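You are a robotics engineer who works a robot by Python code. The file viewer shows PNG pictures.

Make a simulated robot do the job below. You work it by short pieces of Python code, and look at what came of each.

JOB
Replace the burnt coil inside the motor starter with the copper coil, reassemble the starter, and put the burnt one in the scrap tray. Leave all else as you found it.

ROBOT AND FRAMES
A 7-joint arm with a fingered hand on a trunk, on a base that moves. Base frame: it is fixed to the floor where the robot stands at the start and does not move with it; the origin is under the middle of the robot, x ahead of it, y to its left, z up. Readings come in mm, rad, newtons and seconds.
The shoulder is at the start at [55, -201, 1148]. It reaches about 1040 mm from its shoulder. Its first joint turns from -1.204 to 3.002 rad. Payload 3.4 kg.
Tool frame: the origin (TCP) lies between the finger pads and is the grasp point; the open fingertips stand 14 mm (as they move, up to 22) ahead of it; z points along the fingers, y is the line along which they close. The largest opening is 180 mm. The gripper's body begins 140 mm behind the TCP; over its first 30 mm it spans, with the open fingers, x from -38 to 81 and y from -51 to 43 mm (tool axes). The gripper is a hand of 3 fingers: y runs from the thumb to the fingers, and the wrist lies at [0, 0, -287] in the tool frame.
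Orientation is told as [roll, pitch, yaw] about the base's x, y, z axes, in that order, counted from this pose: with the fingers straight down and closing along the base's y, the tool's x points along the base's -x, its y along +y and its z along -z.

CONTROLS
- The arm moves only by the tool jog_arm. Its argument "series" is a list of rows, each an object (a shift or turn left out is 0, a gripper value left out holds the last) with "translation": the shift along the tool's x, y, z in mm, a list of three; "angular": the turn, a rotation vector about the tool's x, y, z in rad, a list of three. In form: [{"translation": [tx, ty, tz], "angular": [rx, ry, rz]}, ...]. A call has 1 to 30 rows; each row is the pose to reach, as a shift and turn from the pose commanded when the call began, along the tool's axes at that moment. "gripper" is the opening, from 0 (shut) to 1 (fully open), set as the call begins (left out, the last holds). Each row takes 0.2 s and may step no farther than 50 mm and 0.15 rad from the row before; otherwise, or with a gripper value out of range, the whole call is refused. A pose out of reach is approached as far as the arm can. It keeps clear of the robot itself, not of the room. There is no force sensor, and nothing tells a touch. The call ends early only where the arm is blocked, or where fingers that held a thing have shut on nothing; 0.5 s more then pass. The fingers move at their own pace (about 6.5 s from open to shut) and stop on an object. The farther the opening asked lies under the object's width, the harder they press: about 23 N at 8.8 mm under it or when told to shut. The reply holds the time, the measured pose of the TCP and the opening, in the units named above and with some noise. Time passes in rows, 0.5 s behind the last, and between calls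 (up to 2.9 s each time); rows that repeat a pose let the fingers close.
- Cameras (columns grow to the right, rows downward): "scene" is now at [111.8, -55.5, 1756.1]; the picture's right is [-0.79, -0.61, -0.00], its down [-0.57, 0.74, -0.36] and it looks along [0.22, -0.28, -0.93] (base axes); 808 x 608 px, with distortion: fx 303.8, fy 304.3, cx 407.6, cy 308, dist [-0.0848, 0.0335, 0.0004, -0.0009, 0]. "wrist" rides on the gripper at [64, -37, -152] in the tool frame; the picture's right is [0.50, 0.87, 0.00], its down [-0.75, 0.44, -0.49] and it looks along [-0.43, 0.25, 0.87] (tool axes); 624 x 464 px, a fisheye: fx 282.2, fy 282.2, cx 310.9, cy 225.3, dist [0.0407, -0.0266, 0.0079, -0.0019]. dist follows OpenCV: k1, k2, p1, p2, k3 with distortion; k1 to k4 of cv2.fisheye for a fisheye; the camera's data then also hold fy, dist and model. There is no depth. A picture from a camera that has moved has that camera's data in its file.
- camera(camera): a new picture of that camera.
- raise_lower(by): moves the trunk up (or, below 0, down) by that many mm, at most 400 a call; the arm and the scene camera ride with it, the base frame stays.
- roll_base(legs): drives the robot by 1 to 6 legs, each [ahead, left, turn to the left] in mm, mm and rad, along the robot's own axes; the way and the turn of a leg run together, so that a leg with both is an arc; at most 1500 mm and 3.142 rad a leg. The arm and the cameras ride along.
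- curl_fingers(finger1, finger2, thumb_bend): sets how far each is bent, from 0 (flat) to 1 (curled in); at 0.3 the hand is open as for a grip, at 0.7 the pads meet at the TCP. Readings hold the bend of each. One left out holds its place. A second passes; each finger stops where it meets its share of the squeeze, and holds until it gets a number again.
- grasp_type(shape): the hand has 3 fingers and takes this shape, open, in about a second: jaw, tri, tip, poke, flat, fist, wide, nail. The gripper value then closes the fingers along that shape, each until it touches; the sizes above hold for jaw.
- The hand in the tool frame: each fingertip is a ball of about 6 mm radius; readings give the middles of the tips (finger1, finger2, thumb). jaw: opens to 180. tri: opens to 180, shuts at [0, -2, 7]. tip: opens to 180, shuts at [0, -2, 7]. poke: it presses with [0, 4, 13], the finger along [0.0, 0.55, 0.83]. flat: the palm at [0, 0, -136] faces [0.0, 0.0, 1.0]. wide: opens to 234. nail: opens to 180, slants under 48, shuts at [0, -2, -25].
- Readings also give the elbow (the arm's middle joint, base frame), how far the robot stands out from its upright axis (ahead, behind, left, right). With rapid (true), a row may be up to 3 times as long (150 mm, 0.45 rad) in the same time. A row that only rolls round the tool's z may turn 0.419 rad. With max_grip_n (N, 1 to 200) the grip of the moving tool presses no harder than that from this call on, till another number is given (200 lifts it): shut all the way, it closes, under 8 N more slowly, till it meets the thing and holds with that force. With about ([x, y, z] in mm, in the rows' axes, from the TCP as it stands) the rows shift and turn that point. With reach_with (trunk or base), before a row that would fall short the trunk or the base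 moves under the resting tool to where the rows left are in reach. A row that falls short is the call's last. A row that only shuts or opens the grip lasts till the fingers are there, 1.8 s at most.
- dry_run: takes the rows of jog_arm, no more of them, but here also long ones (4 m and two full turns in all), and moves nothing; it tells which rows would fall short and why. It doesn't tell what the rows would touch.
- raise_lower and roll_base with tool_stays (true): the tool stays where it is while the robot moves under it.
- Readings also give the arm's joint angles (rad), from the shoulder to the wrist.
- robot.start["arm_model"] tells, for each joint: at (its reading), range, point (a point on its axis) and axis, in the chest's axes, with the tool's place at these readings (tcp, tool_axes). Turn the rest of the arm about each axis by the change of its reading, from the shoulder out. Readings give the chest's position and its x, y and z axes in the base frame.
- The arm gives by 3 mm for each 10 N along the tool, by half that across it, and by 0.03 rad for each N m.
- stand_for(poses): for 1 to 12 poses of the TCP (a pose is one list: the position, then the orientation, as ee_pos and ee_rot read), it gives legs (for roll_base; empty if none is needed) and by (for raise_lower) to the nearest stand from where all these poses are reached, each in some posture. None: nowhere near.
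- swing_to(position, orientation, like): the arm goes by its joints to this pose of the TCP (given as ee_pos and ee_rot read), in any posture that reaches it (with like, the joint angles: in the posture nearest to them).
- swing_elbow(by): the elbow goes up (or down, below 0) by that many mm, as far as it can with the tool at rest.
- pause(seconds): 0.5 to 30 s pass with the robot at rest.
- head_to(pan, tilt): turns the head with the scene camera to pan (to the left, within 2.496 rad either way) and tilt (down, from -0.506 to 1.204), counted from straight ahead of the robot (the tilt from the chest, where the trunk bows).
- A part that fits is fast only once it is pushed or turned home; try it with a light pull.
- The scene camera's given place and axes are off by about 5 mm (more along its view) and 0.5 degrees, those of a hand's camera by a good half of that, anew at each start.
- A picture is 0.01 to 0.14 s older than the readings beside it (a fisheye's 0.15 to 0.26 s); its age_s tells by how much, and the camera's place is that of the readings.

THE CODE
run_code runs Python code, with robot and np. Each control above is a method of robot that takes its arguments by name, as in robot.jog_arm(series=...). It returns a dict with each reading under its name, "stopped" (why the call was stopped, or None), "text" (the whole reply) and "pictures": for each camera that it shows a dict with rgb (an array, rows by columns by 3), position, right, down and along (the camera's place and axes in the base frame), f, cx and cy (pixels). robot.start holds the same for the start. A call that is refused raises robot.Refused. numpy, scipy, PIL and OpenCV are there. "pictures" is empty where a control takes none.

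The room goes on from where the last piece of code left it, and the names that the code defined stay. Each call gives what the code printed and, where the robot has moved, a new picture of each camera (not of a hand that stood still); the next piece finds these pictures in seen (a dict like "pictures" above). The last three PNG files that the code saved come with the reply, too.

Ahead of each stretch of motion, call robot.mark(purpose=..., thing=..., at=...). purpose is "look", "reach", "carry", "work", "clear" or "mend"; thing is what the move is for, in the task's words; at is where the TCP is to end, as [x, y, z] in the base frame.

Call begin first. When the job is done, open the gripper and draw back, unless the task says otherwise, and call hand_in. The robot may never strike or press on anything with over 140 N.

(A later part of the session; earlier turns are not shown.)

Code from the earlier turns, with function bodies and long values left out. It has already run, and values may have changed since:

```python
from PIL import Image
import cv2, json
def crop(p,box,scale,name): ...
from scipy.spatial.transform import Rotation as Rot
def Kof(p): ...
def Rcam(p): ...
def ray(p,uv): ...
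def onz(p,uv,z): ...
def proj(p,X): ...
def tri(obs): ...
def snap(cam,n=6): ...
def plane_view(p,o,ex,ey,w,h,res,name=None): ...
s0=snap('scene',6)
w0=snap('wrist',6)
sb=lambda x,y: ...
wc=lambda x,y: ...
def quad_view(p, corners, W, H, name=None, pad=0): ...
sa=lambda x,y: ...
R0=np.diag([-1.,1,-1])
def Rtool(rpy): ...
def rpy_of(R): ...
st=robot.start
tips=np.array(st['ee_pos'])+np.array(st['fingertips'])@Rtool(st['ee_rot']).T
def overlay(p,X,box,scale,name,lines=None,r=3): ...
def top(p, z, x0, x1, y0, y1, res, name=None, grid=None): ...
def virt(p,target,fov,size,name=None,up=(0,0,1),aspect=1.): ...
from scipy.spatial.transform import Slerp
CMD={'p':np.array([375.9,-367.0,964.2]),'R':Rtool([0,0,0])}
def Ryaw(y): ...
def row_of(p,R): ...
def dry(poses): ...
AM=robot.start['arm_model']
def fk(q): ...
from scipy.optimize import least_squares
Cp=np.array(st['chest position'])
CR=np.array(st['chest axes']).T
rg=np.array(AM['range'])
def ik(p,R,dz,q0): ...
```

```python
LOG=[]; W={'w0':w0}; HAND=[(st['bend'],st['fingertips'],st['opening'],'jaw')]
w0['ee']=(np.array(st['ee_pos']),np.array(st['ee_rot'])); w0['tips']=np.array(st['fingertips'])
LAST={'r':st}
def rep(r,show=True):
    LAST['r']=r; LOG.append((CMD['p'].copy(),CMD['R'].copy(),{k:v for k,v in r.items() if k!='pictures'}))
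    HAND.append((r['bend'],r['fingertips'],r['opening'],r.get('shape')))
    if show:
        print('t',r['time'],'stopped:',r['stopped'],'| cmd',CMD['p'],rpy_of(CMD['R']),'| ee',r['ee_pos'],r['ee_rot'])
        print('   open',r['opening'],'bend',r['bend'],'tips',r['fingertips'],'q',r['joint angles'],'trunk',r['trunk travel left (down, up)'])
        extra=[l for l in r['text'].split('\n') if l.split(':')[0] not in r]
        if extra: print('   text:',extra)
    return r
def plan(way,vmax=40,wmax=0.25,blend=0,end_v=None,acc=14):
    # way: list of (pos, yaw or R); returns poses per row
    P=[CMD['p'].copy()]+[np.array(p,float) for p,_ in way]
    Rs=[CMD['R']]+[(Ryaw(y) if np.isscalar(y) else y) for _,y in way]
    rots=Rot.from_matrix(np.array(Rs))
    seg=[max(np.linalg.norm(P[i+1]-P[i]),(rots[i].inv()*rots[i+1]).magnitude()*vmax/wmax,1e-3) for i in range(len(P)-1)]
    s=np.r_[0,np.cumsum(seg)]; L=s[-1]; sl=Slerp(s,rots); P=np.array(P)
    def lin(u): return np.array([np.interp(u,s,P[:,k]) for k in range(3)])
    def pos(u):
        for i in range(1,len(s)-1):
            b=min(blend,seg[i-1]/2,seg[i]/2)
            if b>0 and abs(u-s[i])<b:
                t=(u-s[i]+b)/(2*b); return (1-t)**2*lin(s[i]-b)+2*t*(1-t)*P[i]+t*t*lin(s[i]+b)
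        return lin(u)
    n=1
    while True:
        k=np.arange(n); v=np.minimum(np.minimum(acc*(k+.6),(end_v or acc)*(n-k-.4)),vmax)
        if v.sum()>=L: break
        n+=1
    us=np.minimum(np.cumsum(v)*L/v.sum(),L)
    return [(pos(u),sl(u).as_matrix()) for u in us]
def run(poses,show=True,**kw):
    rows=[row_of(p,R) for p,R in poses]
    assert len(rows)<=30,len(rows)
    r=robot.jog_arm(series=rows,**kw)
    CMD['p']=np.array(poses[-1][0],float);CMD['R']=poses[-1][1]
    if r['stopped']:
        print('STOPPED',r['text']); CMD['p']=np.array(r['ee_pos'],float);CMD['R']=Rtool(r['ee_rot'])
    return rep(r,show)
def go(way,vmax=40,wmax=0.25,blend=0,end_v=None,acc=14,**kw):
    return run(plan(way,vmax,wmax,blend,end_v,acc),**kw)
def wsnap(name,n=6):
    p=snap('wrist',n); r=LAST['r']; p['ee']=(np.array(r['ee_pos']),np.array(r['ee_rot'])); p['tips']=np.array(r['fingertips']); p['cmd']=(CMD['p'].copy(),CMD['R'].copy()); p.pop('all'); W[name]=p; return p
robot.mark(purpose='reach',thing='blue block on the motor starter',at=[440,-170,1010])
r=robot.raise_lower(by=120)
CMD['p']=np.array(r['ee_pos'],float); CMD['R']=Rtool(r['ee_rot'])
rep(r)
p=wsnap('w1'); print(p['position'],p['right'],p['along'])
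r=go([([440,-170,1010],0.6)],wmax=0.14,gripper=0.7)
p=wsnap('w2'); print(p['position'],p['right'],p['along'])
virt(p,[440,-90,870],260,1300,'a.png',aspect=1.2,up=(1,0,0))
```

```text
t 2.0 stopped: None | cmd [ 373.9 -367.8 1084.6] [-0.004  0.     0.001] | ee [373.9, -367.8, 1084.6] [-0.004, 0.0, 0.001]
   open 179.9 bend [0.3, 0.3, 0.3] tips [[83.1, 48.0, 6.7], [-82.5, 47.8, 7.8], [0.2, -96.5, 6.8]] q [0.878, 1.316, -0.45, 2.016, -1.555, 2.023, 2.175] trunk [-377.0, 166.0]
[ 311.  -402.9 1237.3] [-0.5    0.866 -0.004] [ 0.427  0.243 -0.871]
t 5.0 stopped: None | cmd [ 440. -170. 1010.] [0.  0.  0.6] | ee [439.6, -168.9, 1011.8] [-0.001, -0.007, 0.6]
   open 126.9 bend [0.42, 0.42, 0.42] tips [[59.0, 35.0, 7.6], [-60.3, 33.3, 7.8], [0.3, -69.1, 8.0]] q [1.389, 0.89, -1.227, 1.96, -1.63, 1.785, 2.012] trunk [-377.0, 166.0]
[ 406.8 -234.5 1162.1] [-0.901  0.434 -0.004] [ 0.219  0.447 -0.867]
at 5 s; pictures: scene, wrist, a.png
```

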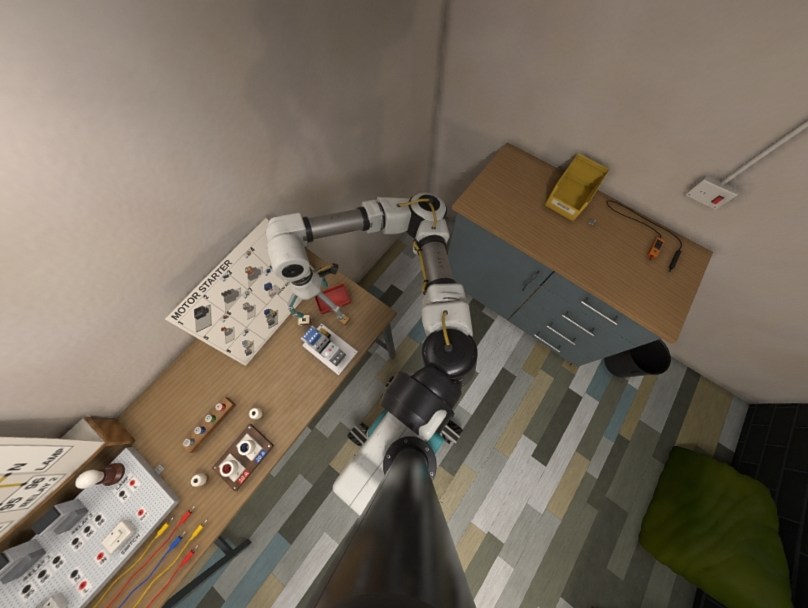

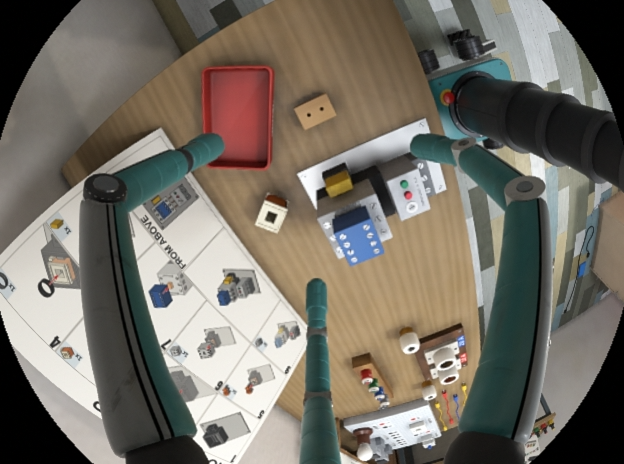

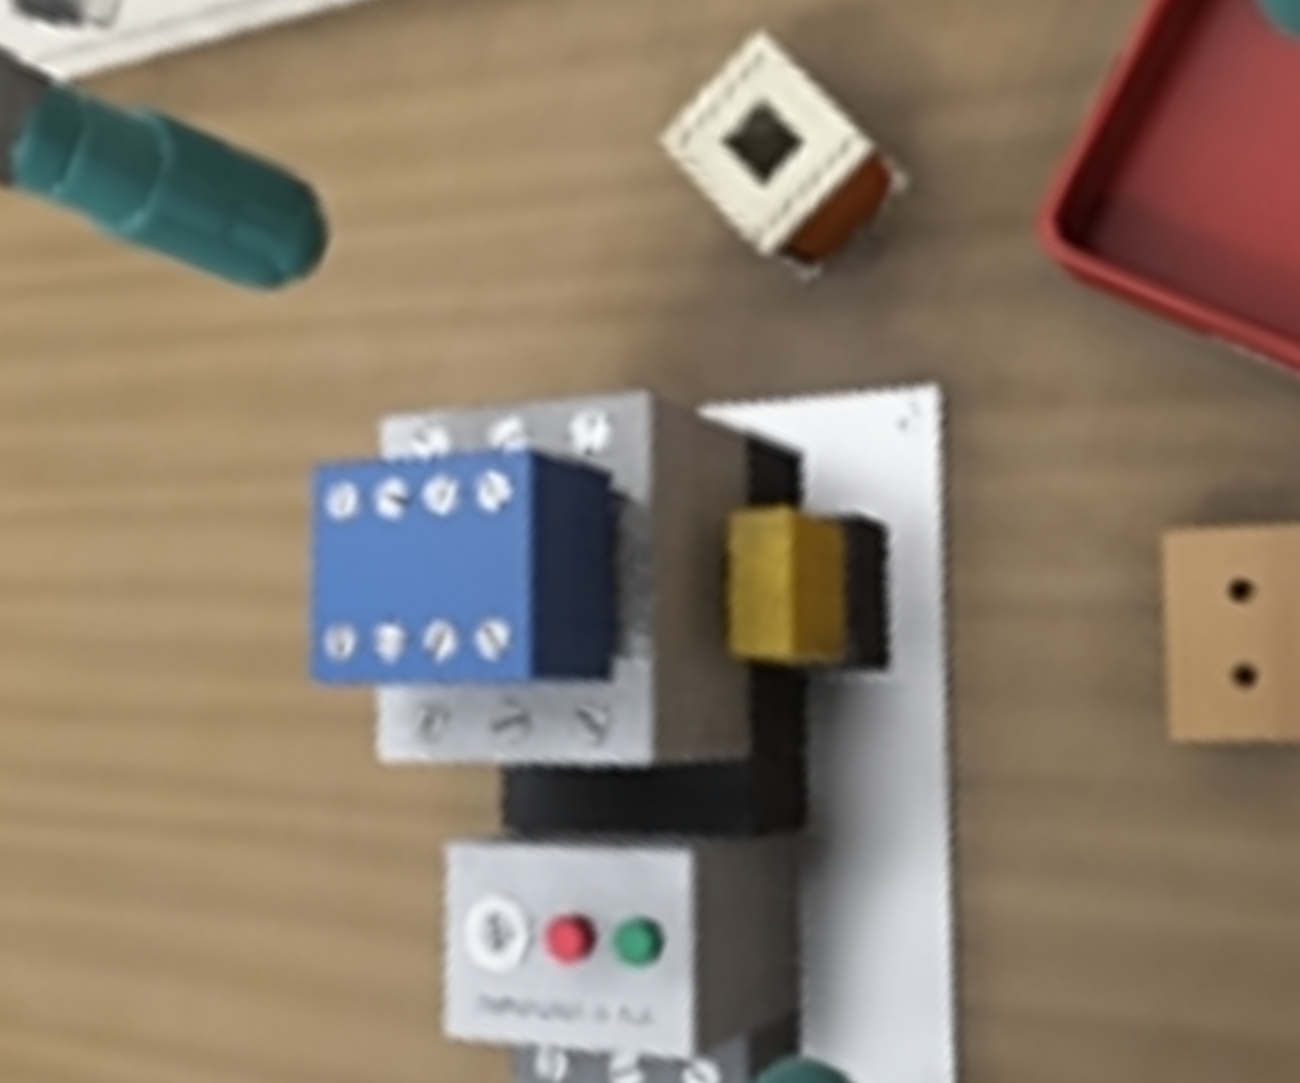

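```python
w2=W['w2'];w1=W['w1']
def virtpx(p,uv,ang,size,name=None,up=(0,0,1),aspect=1.):
    t=np.array(p['position'])+100*ray(p,uv)[0]
    return virt(p,t,100*ang,size,name,up,aspect)
ims=[virtpx(w2,uv,.3,480) for uv in [(58,272),(168,287),(215,343),(258,378),(238,287),(225,433)]]
Image.fromarray(np.vstack([np.hstack(ims[:3]),np.hstack(ims[3:])])).save('a.png')
crop(w1,(0,0,624,464),2,'b.png')
ims=[virt(s0,[485,-220,830],90,480),virt(w1,[485,-220,830],90,480),virt(w0,[485,-220,830],90,480),virtpx(s0,(594,198),.15,480)]
Image.fromarray(np.vstack([np.hstack(ims[:2]),np.hstack(ims[2:])])).save('c.png')
for i in range(3):
    r=robot.camera(camera='wrist'); print({k:v for k,v in r.items() if k!='pictures'}, r['pictures']['wrist']['position'])
```

```text
{'stopped': None, 'text': 'taken', 'taken': ''} [ 406.8 -234.5 1162.1]
{'stopped': None, 'text': 'taken', 'taken': ''} [ 406.8 -234.5 1162.1]
{'stopped': None, 'text': 'taken', 'taken': ''} [ 406.8 -234.5 1162.1]
at 5 s; pictures: a.png, b.png, c.png
```

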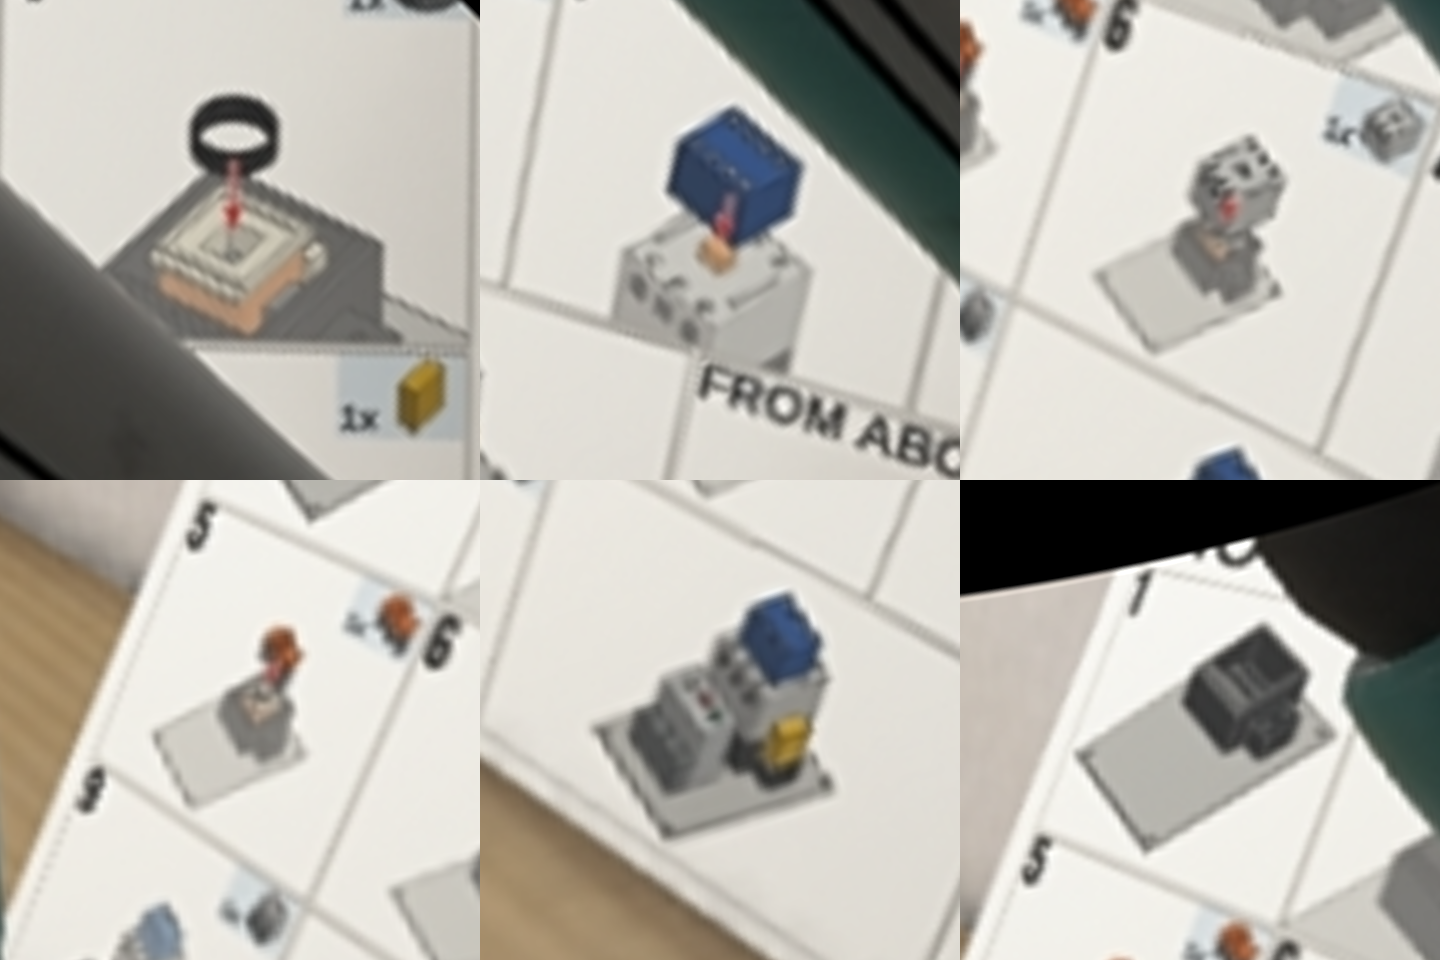

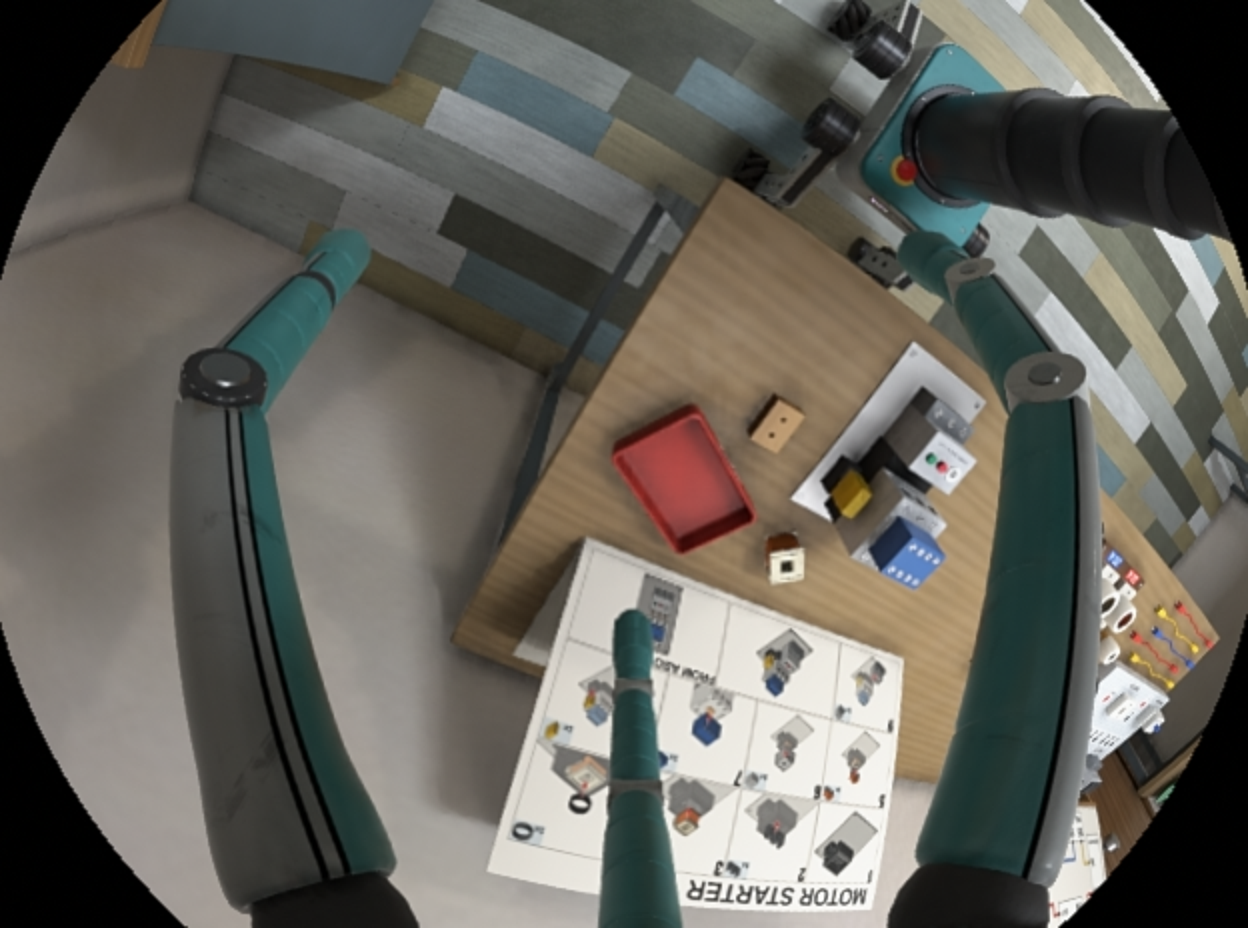

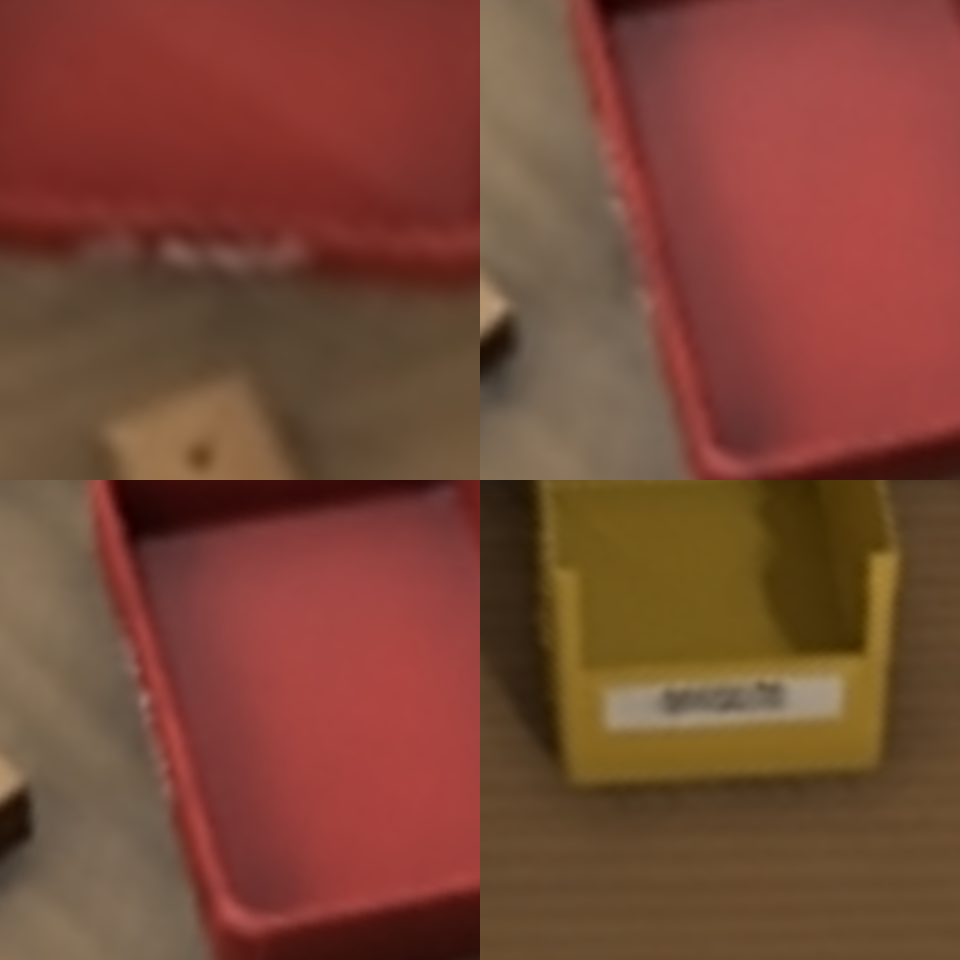

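```python
def gcrop(p,box,scale,name=None,step=10,X=None,lines=None):
    im=overlay(p,X,box,scale,None,lines,r=2); ov=im.copy()
    for x in range((box[0]//step+1)*step,box[2],step):
        u=int(round((x+.5-box[0])*scale-.5)); cv2.line(ov,(u,0),(u,im.shape[0]),(0,255,255),1)
    for y in range((box[1]//step+1)*step,box[3],step):
        v=int(round((y+.5-box[1])*scale-.5)); cv2.line(ov,(0,v),(im.shape[1],v),(0,255,255),1)
    im=cv2.addWeighted(ov,.15,im,.85,0)
    for x in range((box[0]//step+1)*step,box[2],step):
        cv2.putText(im,str(x),(int((x+.5-box[0])*scale)-12,12),0,.4,(255,255,0),1)
    for y in range((box[1]//step+1)*step,box[3],step):
        cv2.putText(im,str(y),(2,int((y+.5-box[1])*scale)+4),0,.4,(255,255,0),1)
    if name: Image.fromarray(im).save(name)
    return im
gcrop(w2,(245,85,455,275),6,'a.png')
gcrop(w1,(360,160,500,300),8,'b.png')
gcrop(w0,(380,190,520,360),7,'c.png');
```

```text
at 5 s; pictures: a.png, b.png, c.png
```

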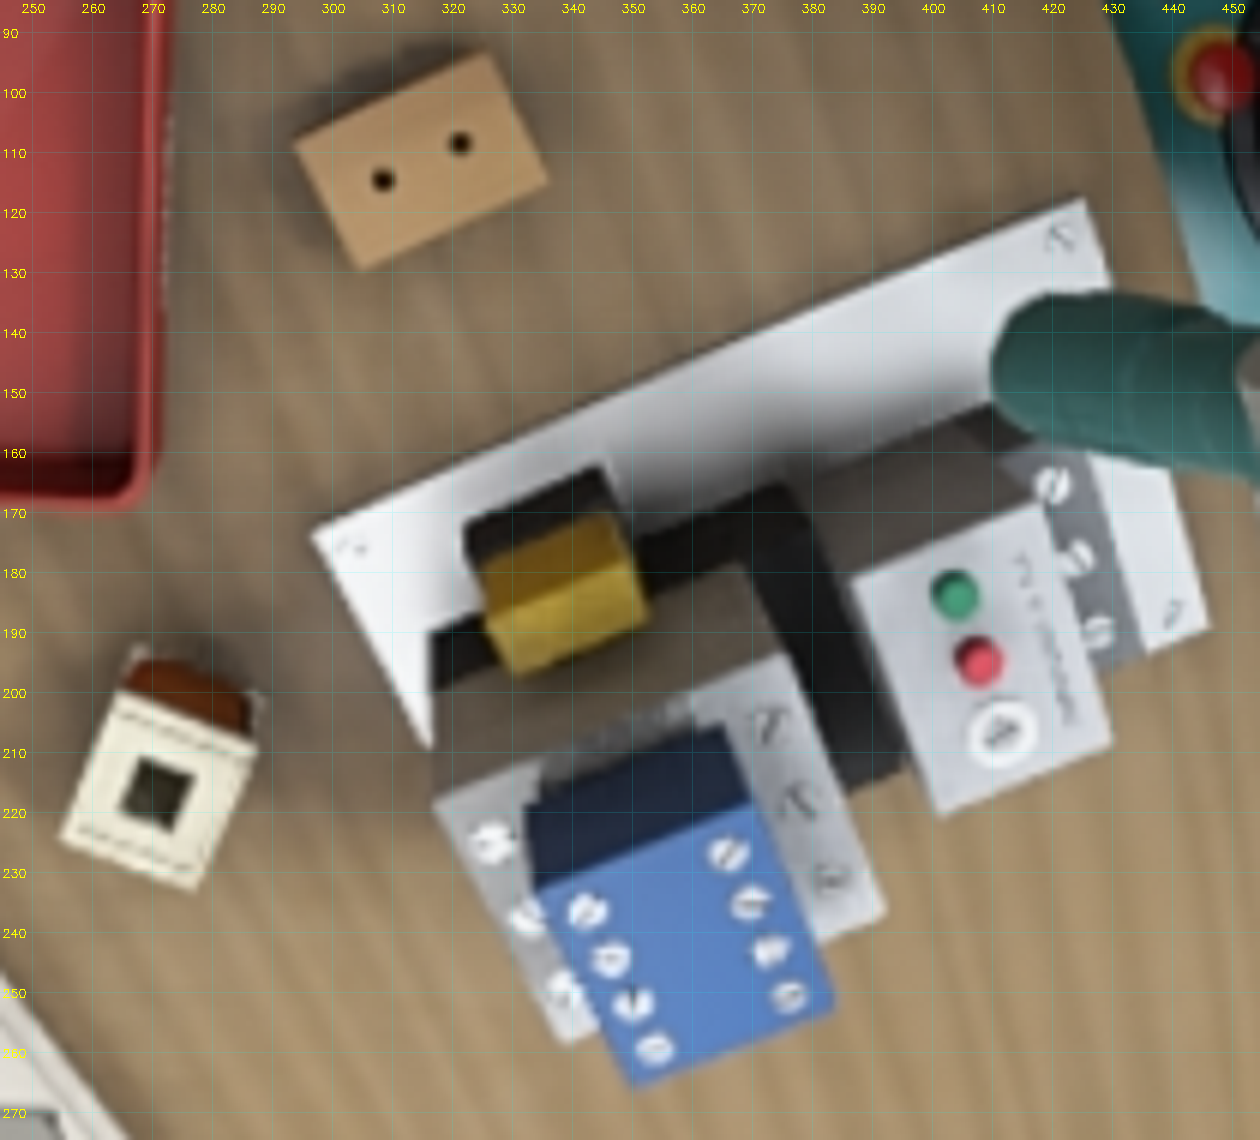

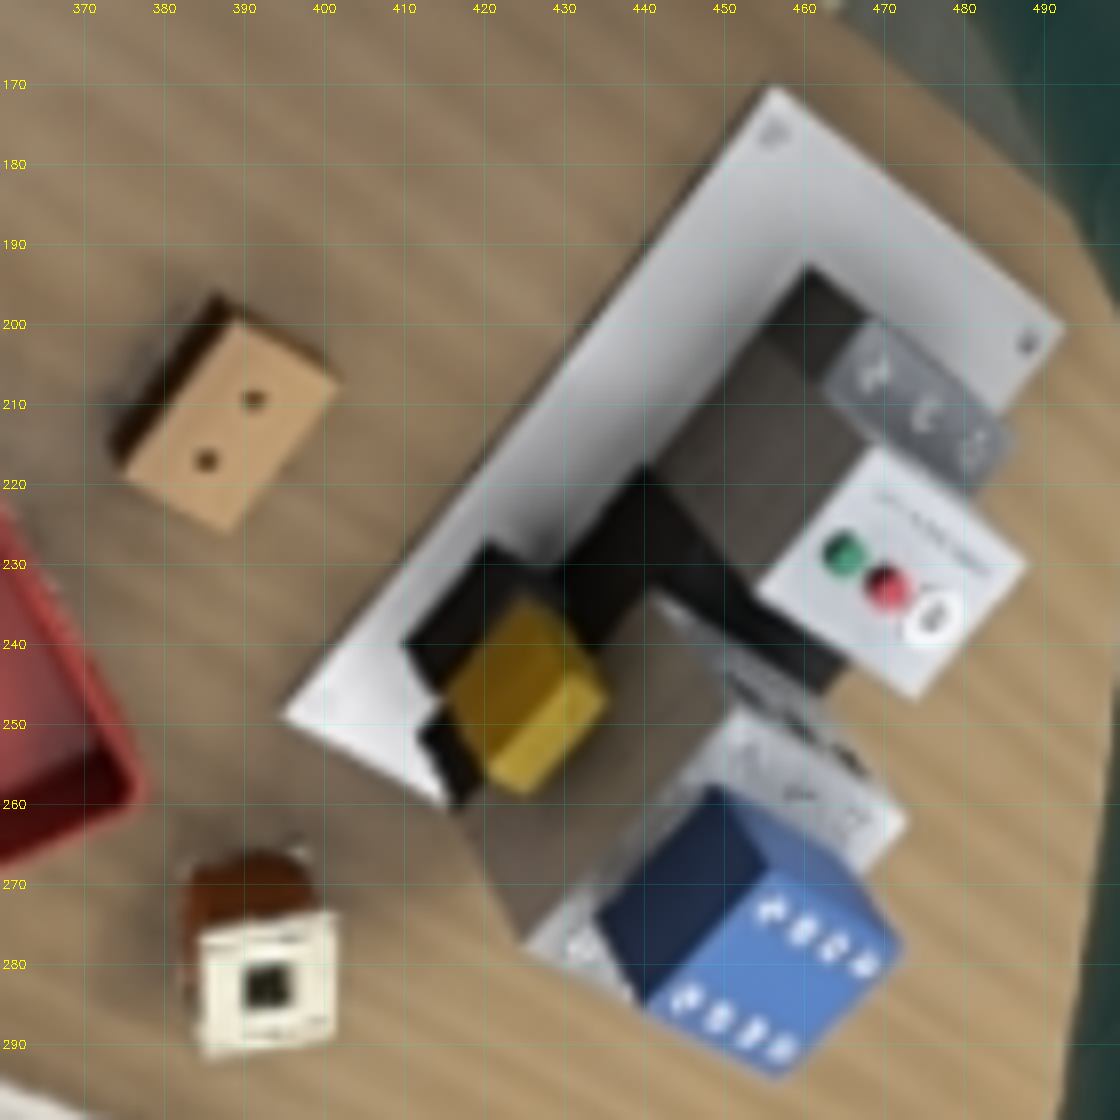

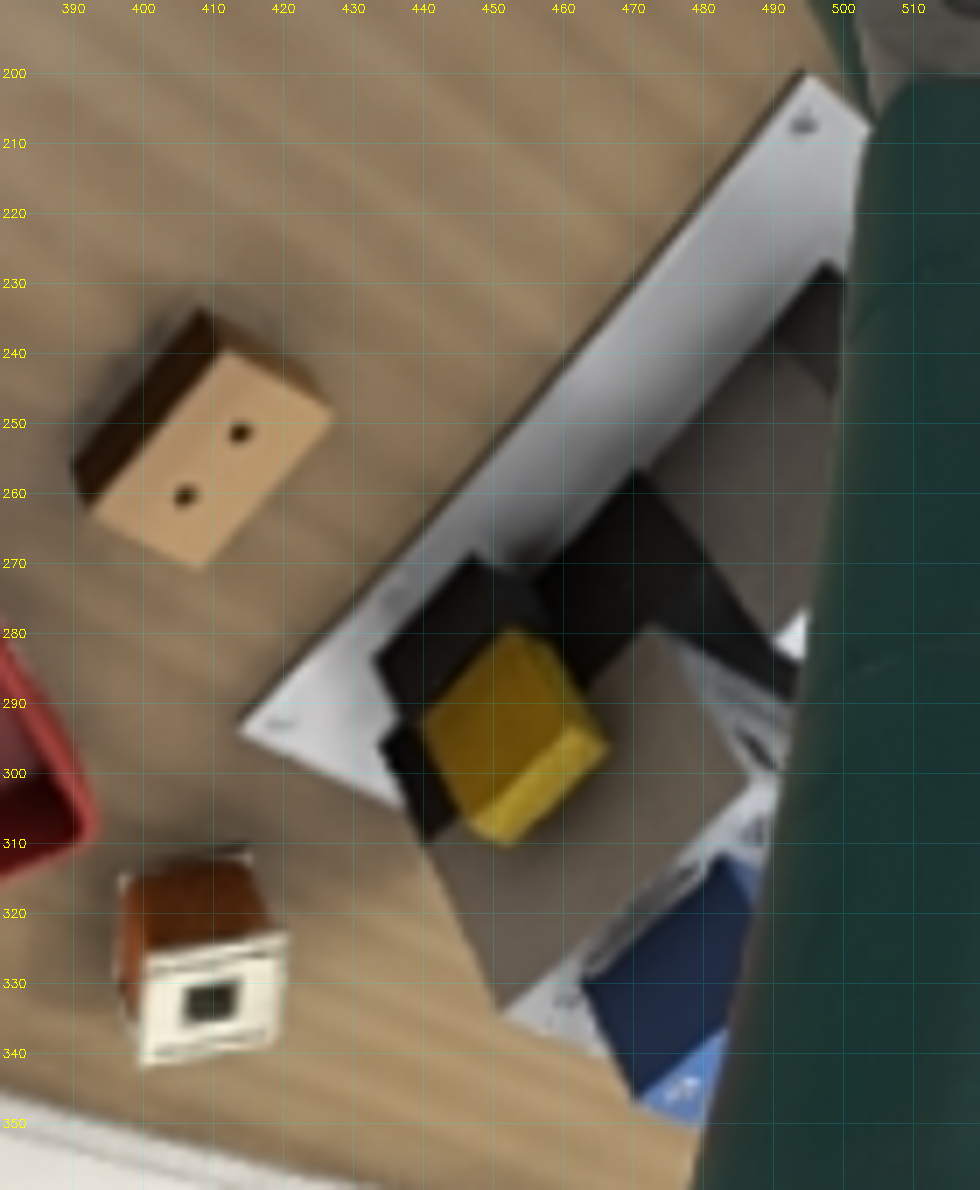

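```python
OBS={}
def addobs(view,box,scale,d):
    for k,(x,y) in d.items(): OBS.setdefault(k,{})[view]=(box[0]+(x+.5)/scale-.5,box[1]+(y+.5)/scale-.5)
addobs('w2',(245,85),6,dict(hole1=(383,180),hole2=(460,143),plBR=(310,536),plFR=(1083,197),plFL=(1210,627),covBR=(432,803),covFR=(783,652),covFL=(888,914),covBL=(563,1046),
  bluBR=(533,891),bluFR=(755,802),bluFL=(838,1010),bluBL=(635,1092),relBR=(850,580),relFR=(1037,502),relFL=(1113,743),relBL=(941,818),coilC=(157,794),
  yelFL=(651,620),yelBL=(517,678),blubFR=(722,724),blubBR=(523,805),covbFR=(738,562),covbBR=(432,692),wbFL=(549,181),wbBL=(360,271),wbBR=(293,146),wbFR=(486,51),
  c1=(118,690),c2=(259,745),c3=(194,892),c4=(58,838)))
addobs('w1',(360,160),8,dict(hole1=(207,461),hole2=(254,399),plBR=(281,715),plFR=(775,84),plFL=(1066,326),covBR=(523,946),covFR=(735,708),covFL=(908,821),
  bluBR=(643,1008),bluFR=(772,865),bluFL=(907,950),bluBL=(779,1083),relBR=(755,594),relFR=(878,443),relFL=(1028,565),relBL=(915,699),coilC=(267,986),
  yelFL=(609,700),yelBL=(523,797),blubFR=(714,785),blubBR=(594,915),covbFR=(650,592),covbBR=(452,812),wbFL=(340,386),wbBL=(226,533),wbBR=(123,474),wbFR=(236,320),
  c1=(198,931),c2=(337,911),c3=(336,1037),c4=(202,1058)))
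addobs('w0',(380,190),7,dict(hole1=(186,496),hole2=(240,433),plBR=(238,732),plFR=(808,73),covBR=(502,1014),covFR=(755,781),bluBR=(636,1102),coilC=(211,1003),
  yelFL=(609,748),yelBL=(506,847),blubFR=(722,853),blubBR=(581,985),covbFR=(652,622),covbBR=(425,843),wbFL=(334,415),wbBL=(198,571),wbBR=(92,513),wbFR=(228,349),
  c1=(141,954),c2=(290,931),c3=(277,1047),c4=(139,1068)))
for k,o in OBS.items():
    print(k,*tri([(W[v],uv) for v,uv in o.items()]))
for k,p in W.items():
    R=Rtool(p['ee'][1]); print(k,R.T@(p['position']-p['ee'][0]),(R.T@Rcam(p)).T.ravel())
```

```text
hole1 [ 429.271 -198.153  843.167] [0.71, 1.91, 1.31]
hole2 [ 413.438 -198.374  843.34 ] [0.65, 1.73, 1.23]
plBR [ 475.63  -137.316  830.846] [0.69, 1.6, 1.0]
plFR [ 301.91  -138.527  830.624] [0.5, 1.74, 1.32]
plFL [302.342 -38.425 836.226] [0.41, 0.41]
covBR [ 462.504 -107.876  908.677] [0.8, 1.89, 1.15]
covFR [ 397.843 -108.702  908.815] [0.68, 1.8, 1.28]
covFL [397.207 -58.431 917.339] [0.19, 0.19]
covBL [ 384.867 -307.446 1263.1  ] [0.0]
bluBR [ 448.154 -102.201  939.441] [0.92, 1.99, 1.19]
bluFR [ 410.909 -105.301  943.452] [0.12, 0.12]
bluFL [410.854 -64.868 946.139] [0.58, 0.58]
bluBL [446.153 -66.845 948.939] [0.05, 0.05]
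relBR [ 381.669 -110.322  895.146] [0.18, 0.18]
relFR [ 344.751 -107.999  891.17 ] [0.83, 0.83]
relFL [344.86  -58.311 894.58 ] [0.53, 0.53]
relBL [380.704 -58.345 895.376] [0.27, 0.27]
coilC [ 524.499 -109.087  857.114] [1.13, 1.89, 0.95]
yelFL [ 417.193 -111.911  882.207] [0.77, 2.09, 1.39]
yelBL [ 444.225 -112.395  882.821] [1.35, 2.04, 1.23]
blubFR [ 412.125 -101.667  910.828] [0.85, 2.26, 1.49]
blubBR [ 448.022 -102.395  911.787] [0.8, 1.87, 1.17]
covbFR [ 398.085 -108.169  864.626] [0.68, 2.14, 1.52]
covbBR [ 462.444 -108.233  863.61 ] [0.99, 2.0, 1.12]
wbFL [ 401.684 -185.061  843.713] [0.76, 1.94, 1.39]
wbBL [ 440.824 -184.566  843.391] [0.82, 1.65, 1.13]
wbBR [ 441.074 -211.008  842.342] [0.51, 1.66, 1.21]
wbFR [ 401.657 -211.728  842.644] [0.51, 1.82, 1.37]
c1 [ 521.197 -131.886  853.728] [1.14, 2.03, 1.14]
c2 [ 499.487 -109.454  857.271] [0.82, 2.06, 1.33]
c3 [527.348 -86.56  860.547] [0.86, 1.73, 0.93]
c4 [ 548.458 -109.411  858.001] [1.26, 2.1, 0.99]
w0 [  65.591  -38.187 -152.796] [ 0.499  0.866 -0.001 -0.755  0.434 -0.492 -0.426  0.246  0.871]
w1 [  62.935  -35.648 -152.559] [ 0.499  0.867  0.    -0.754  0.434 -0.493 -0.427  0.246  0.87 ]
w2 [  63.058  -35.772 -150.709] [ 0.499  0.867 -0.001 -0.754  0.434 -0.493 -0.427  0.246  0.87 ]
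at 5 s; pictures: none, as the robot has not moved
```

```python
Y90=np.pi/2
robot.mark(purpose='reach',thing='blue block on the motor starter',at=[414,-83,975])
r=go([([414,-83,975],Y90)],wmax=0.14,gripper=0.46)
p=wsnap('w3'); print(p['position'])
gcrop(p,(130,60,480,330),4,'a.png',step=20);
```

```text
t 7.4 stopped: None | cmd [414. -83. 975.] [0.    0.    1.571] | ee [414.3, -80.4, 977.9] [0.0, -0.006, 1.57]
   open 82.7 bend [0.52, 0.52, 0.52] tips [[41.3, 23.9, 7.4], [-41.7, 23.6, 7.7], [0.6, -48.4, 6.8]] q [1.363, 0.688, -1.297, 1.984, -1.684, 1.754, 1.264] trunk [-377.0, 166.0]
[ 450.3 -145.7 1129.1]
at 7 s; pictures: scene, wrist, a.png
```

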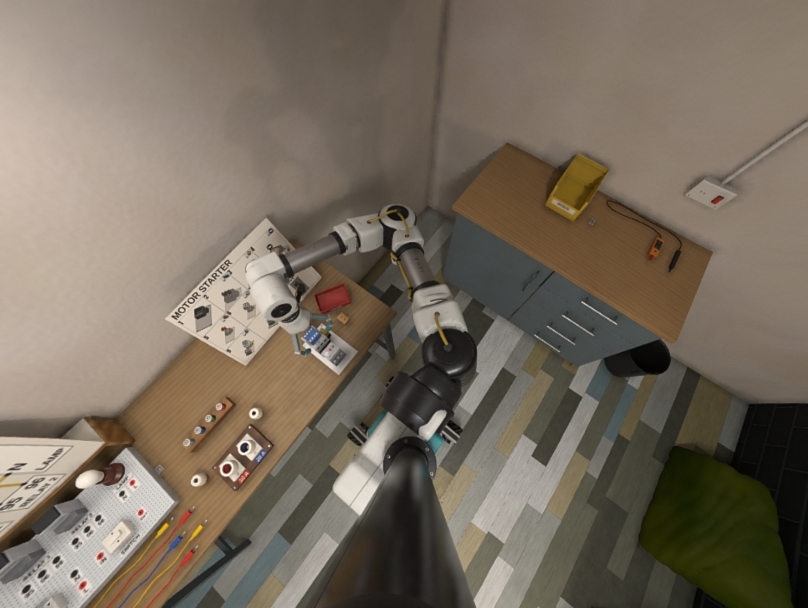

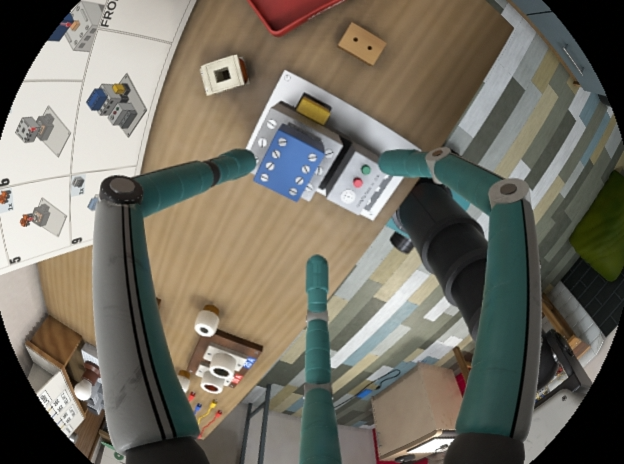

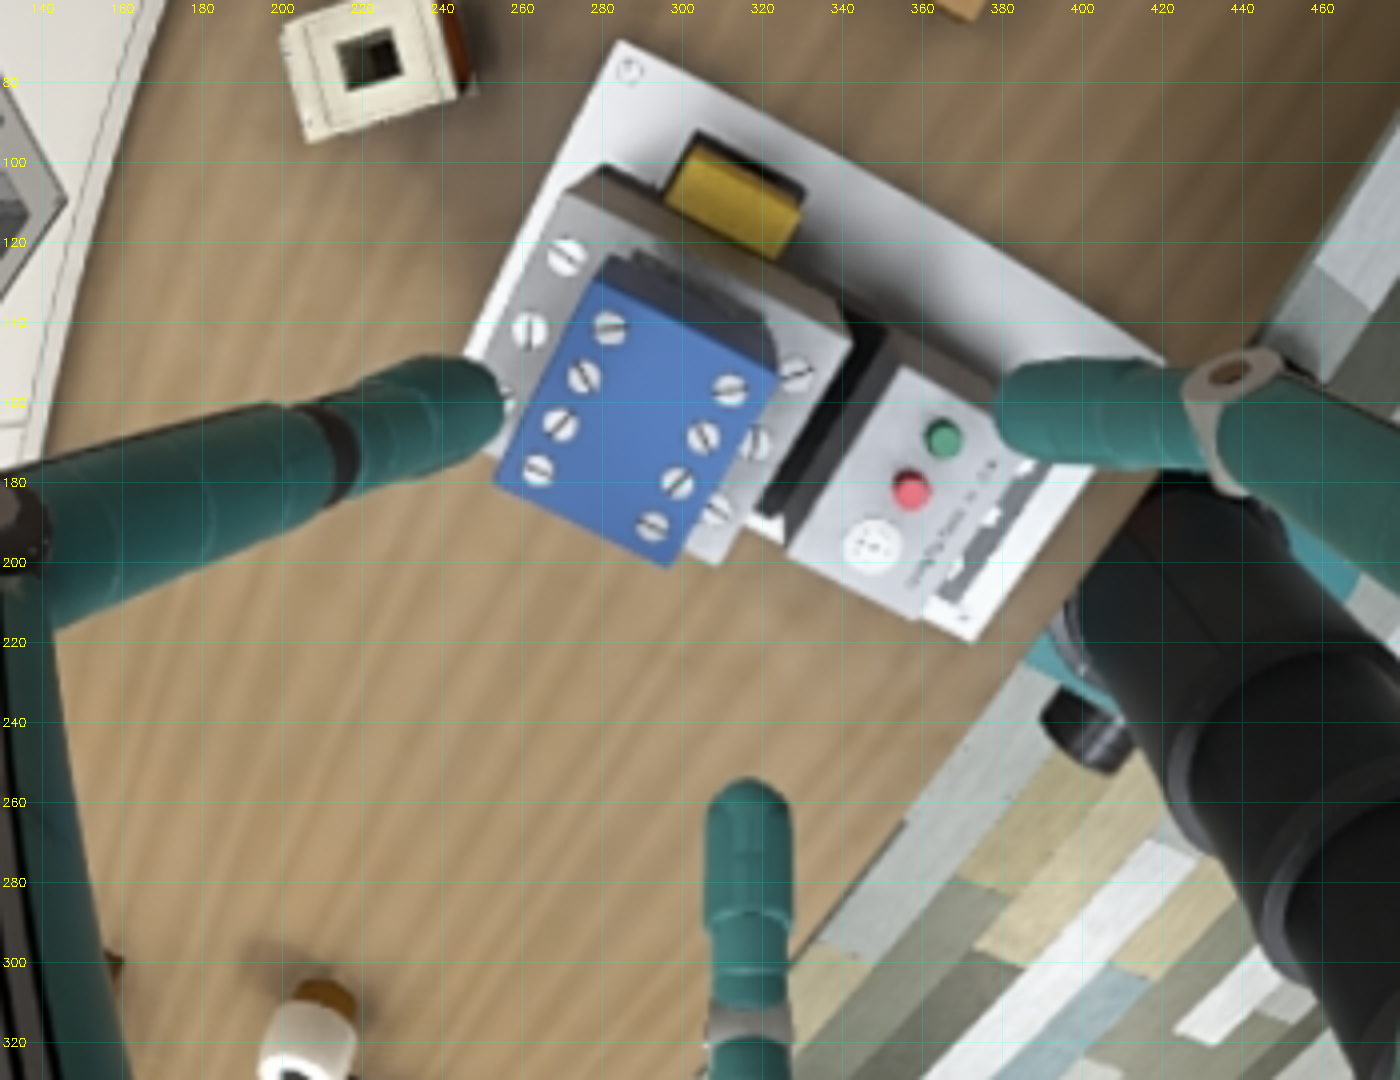

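```python
w3=W['w3']
gcrop(w3,(190,10,430,230),6,'a.png')
ims=[]
for v in('w0','w2','w3'):
    p=W[v]; row=[]
    T=p['ee'][0]+p['tips']@Rtool(p['ee'][1]).T
    for uv in proj(p,T):
        c=(np.round((uv+[4,-4])/10)*10).astype(int); print(v,c-25)
        row.append(gcrop(p,(c[0]-25,c[1]-25,c[0]+25,c[1]+25),8))
    ims.append(np.hstack(row))
Image.fromarray(np.vstack(ims)).save('b.png')
```

```text
w0 [425 105]
w0 [295 285]
w0 [155 105]
w2 [395 125]
w2 [285 255]
w2 [185 115]
w3 [355 135]
w3 [285 235]
w3 [215 135]
at 7 s; pictures: a.png, b.png
```

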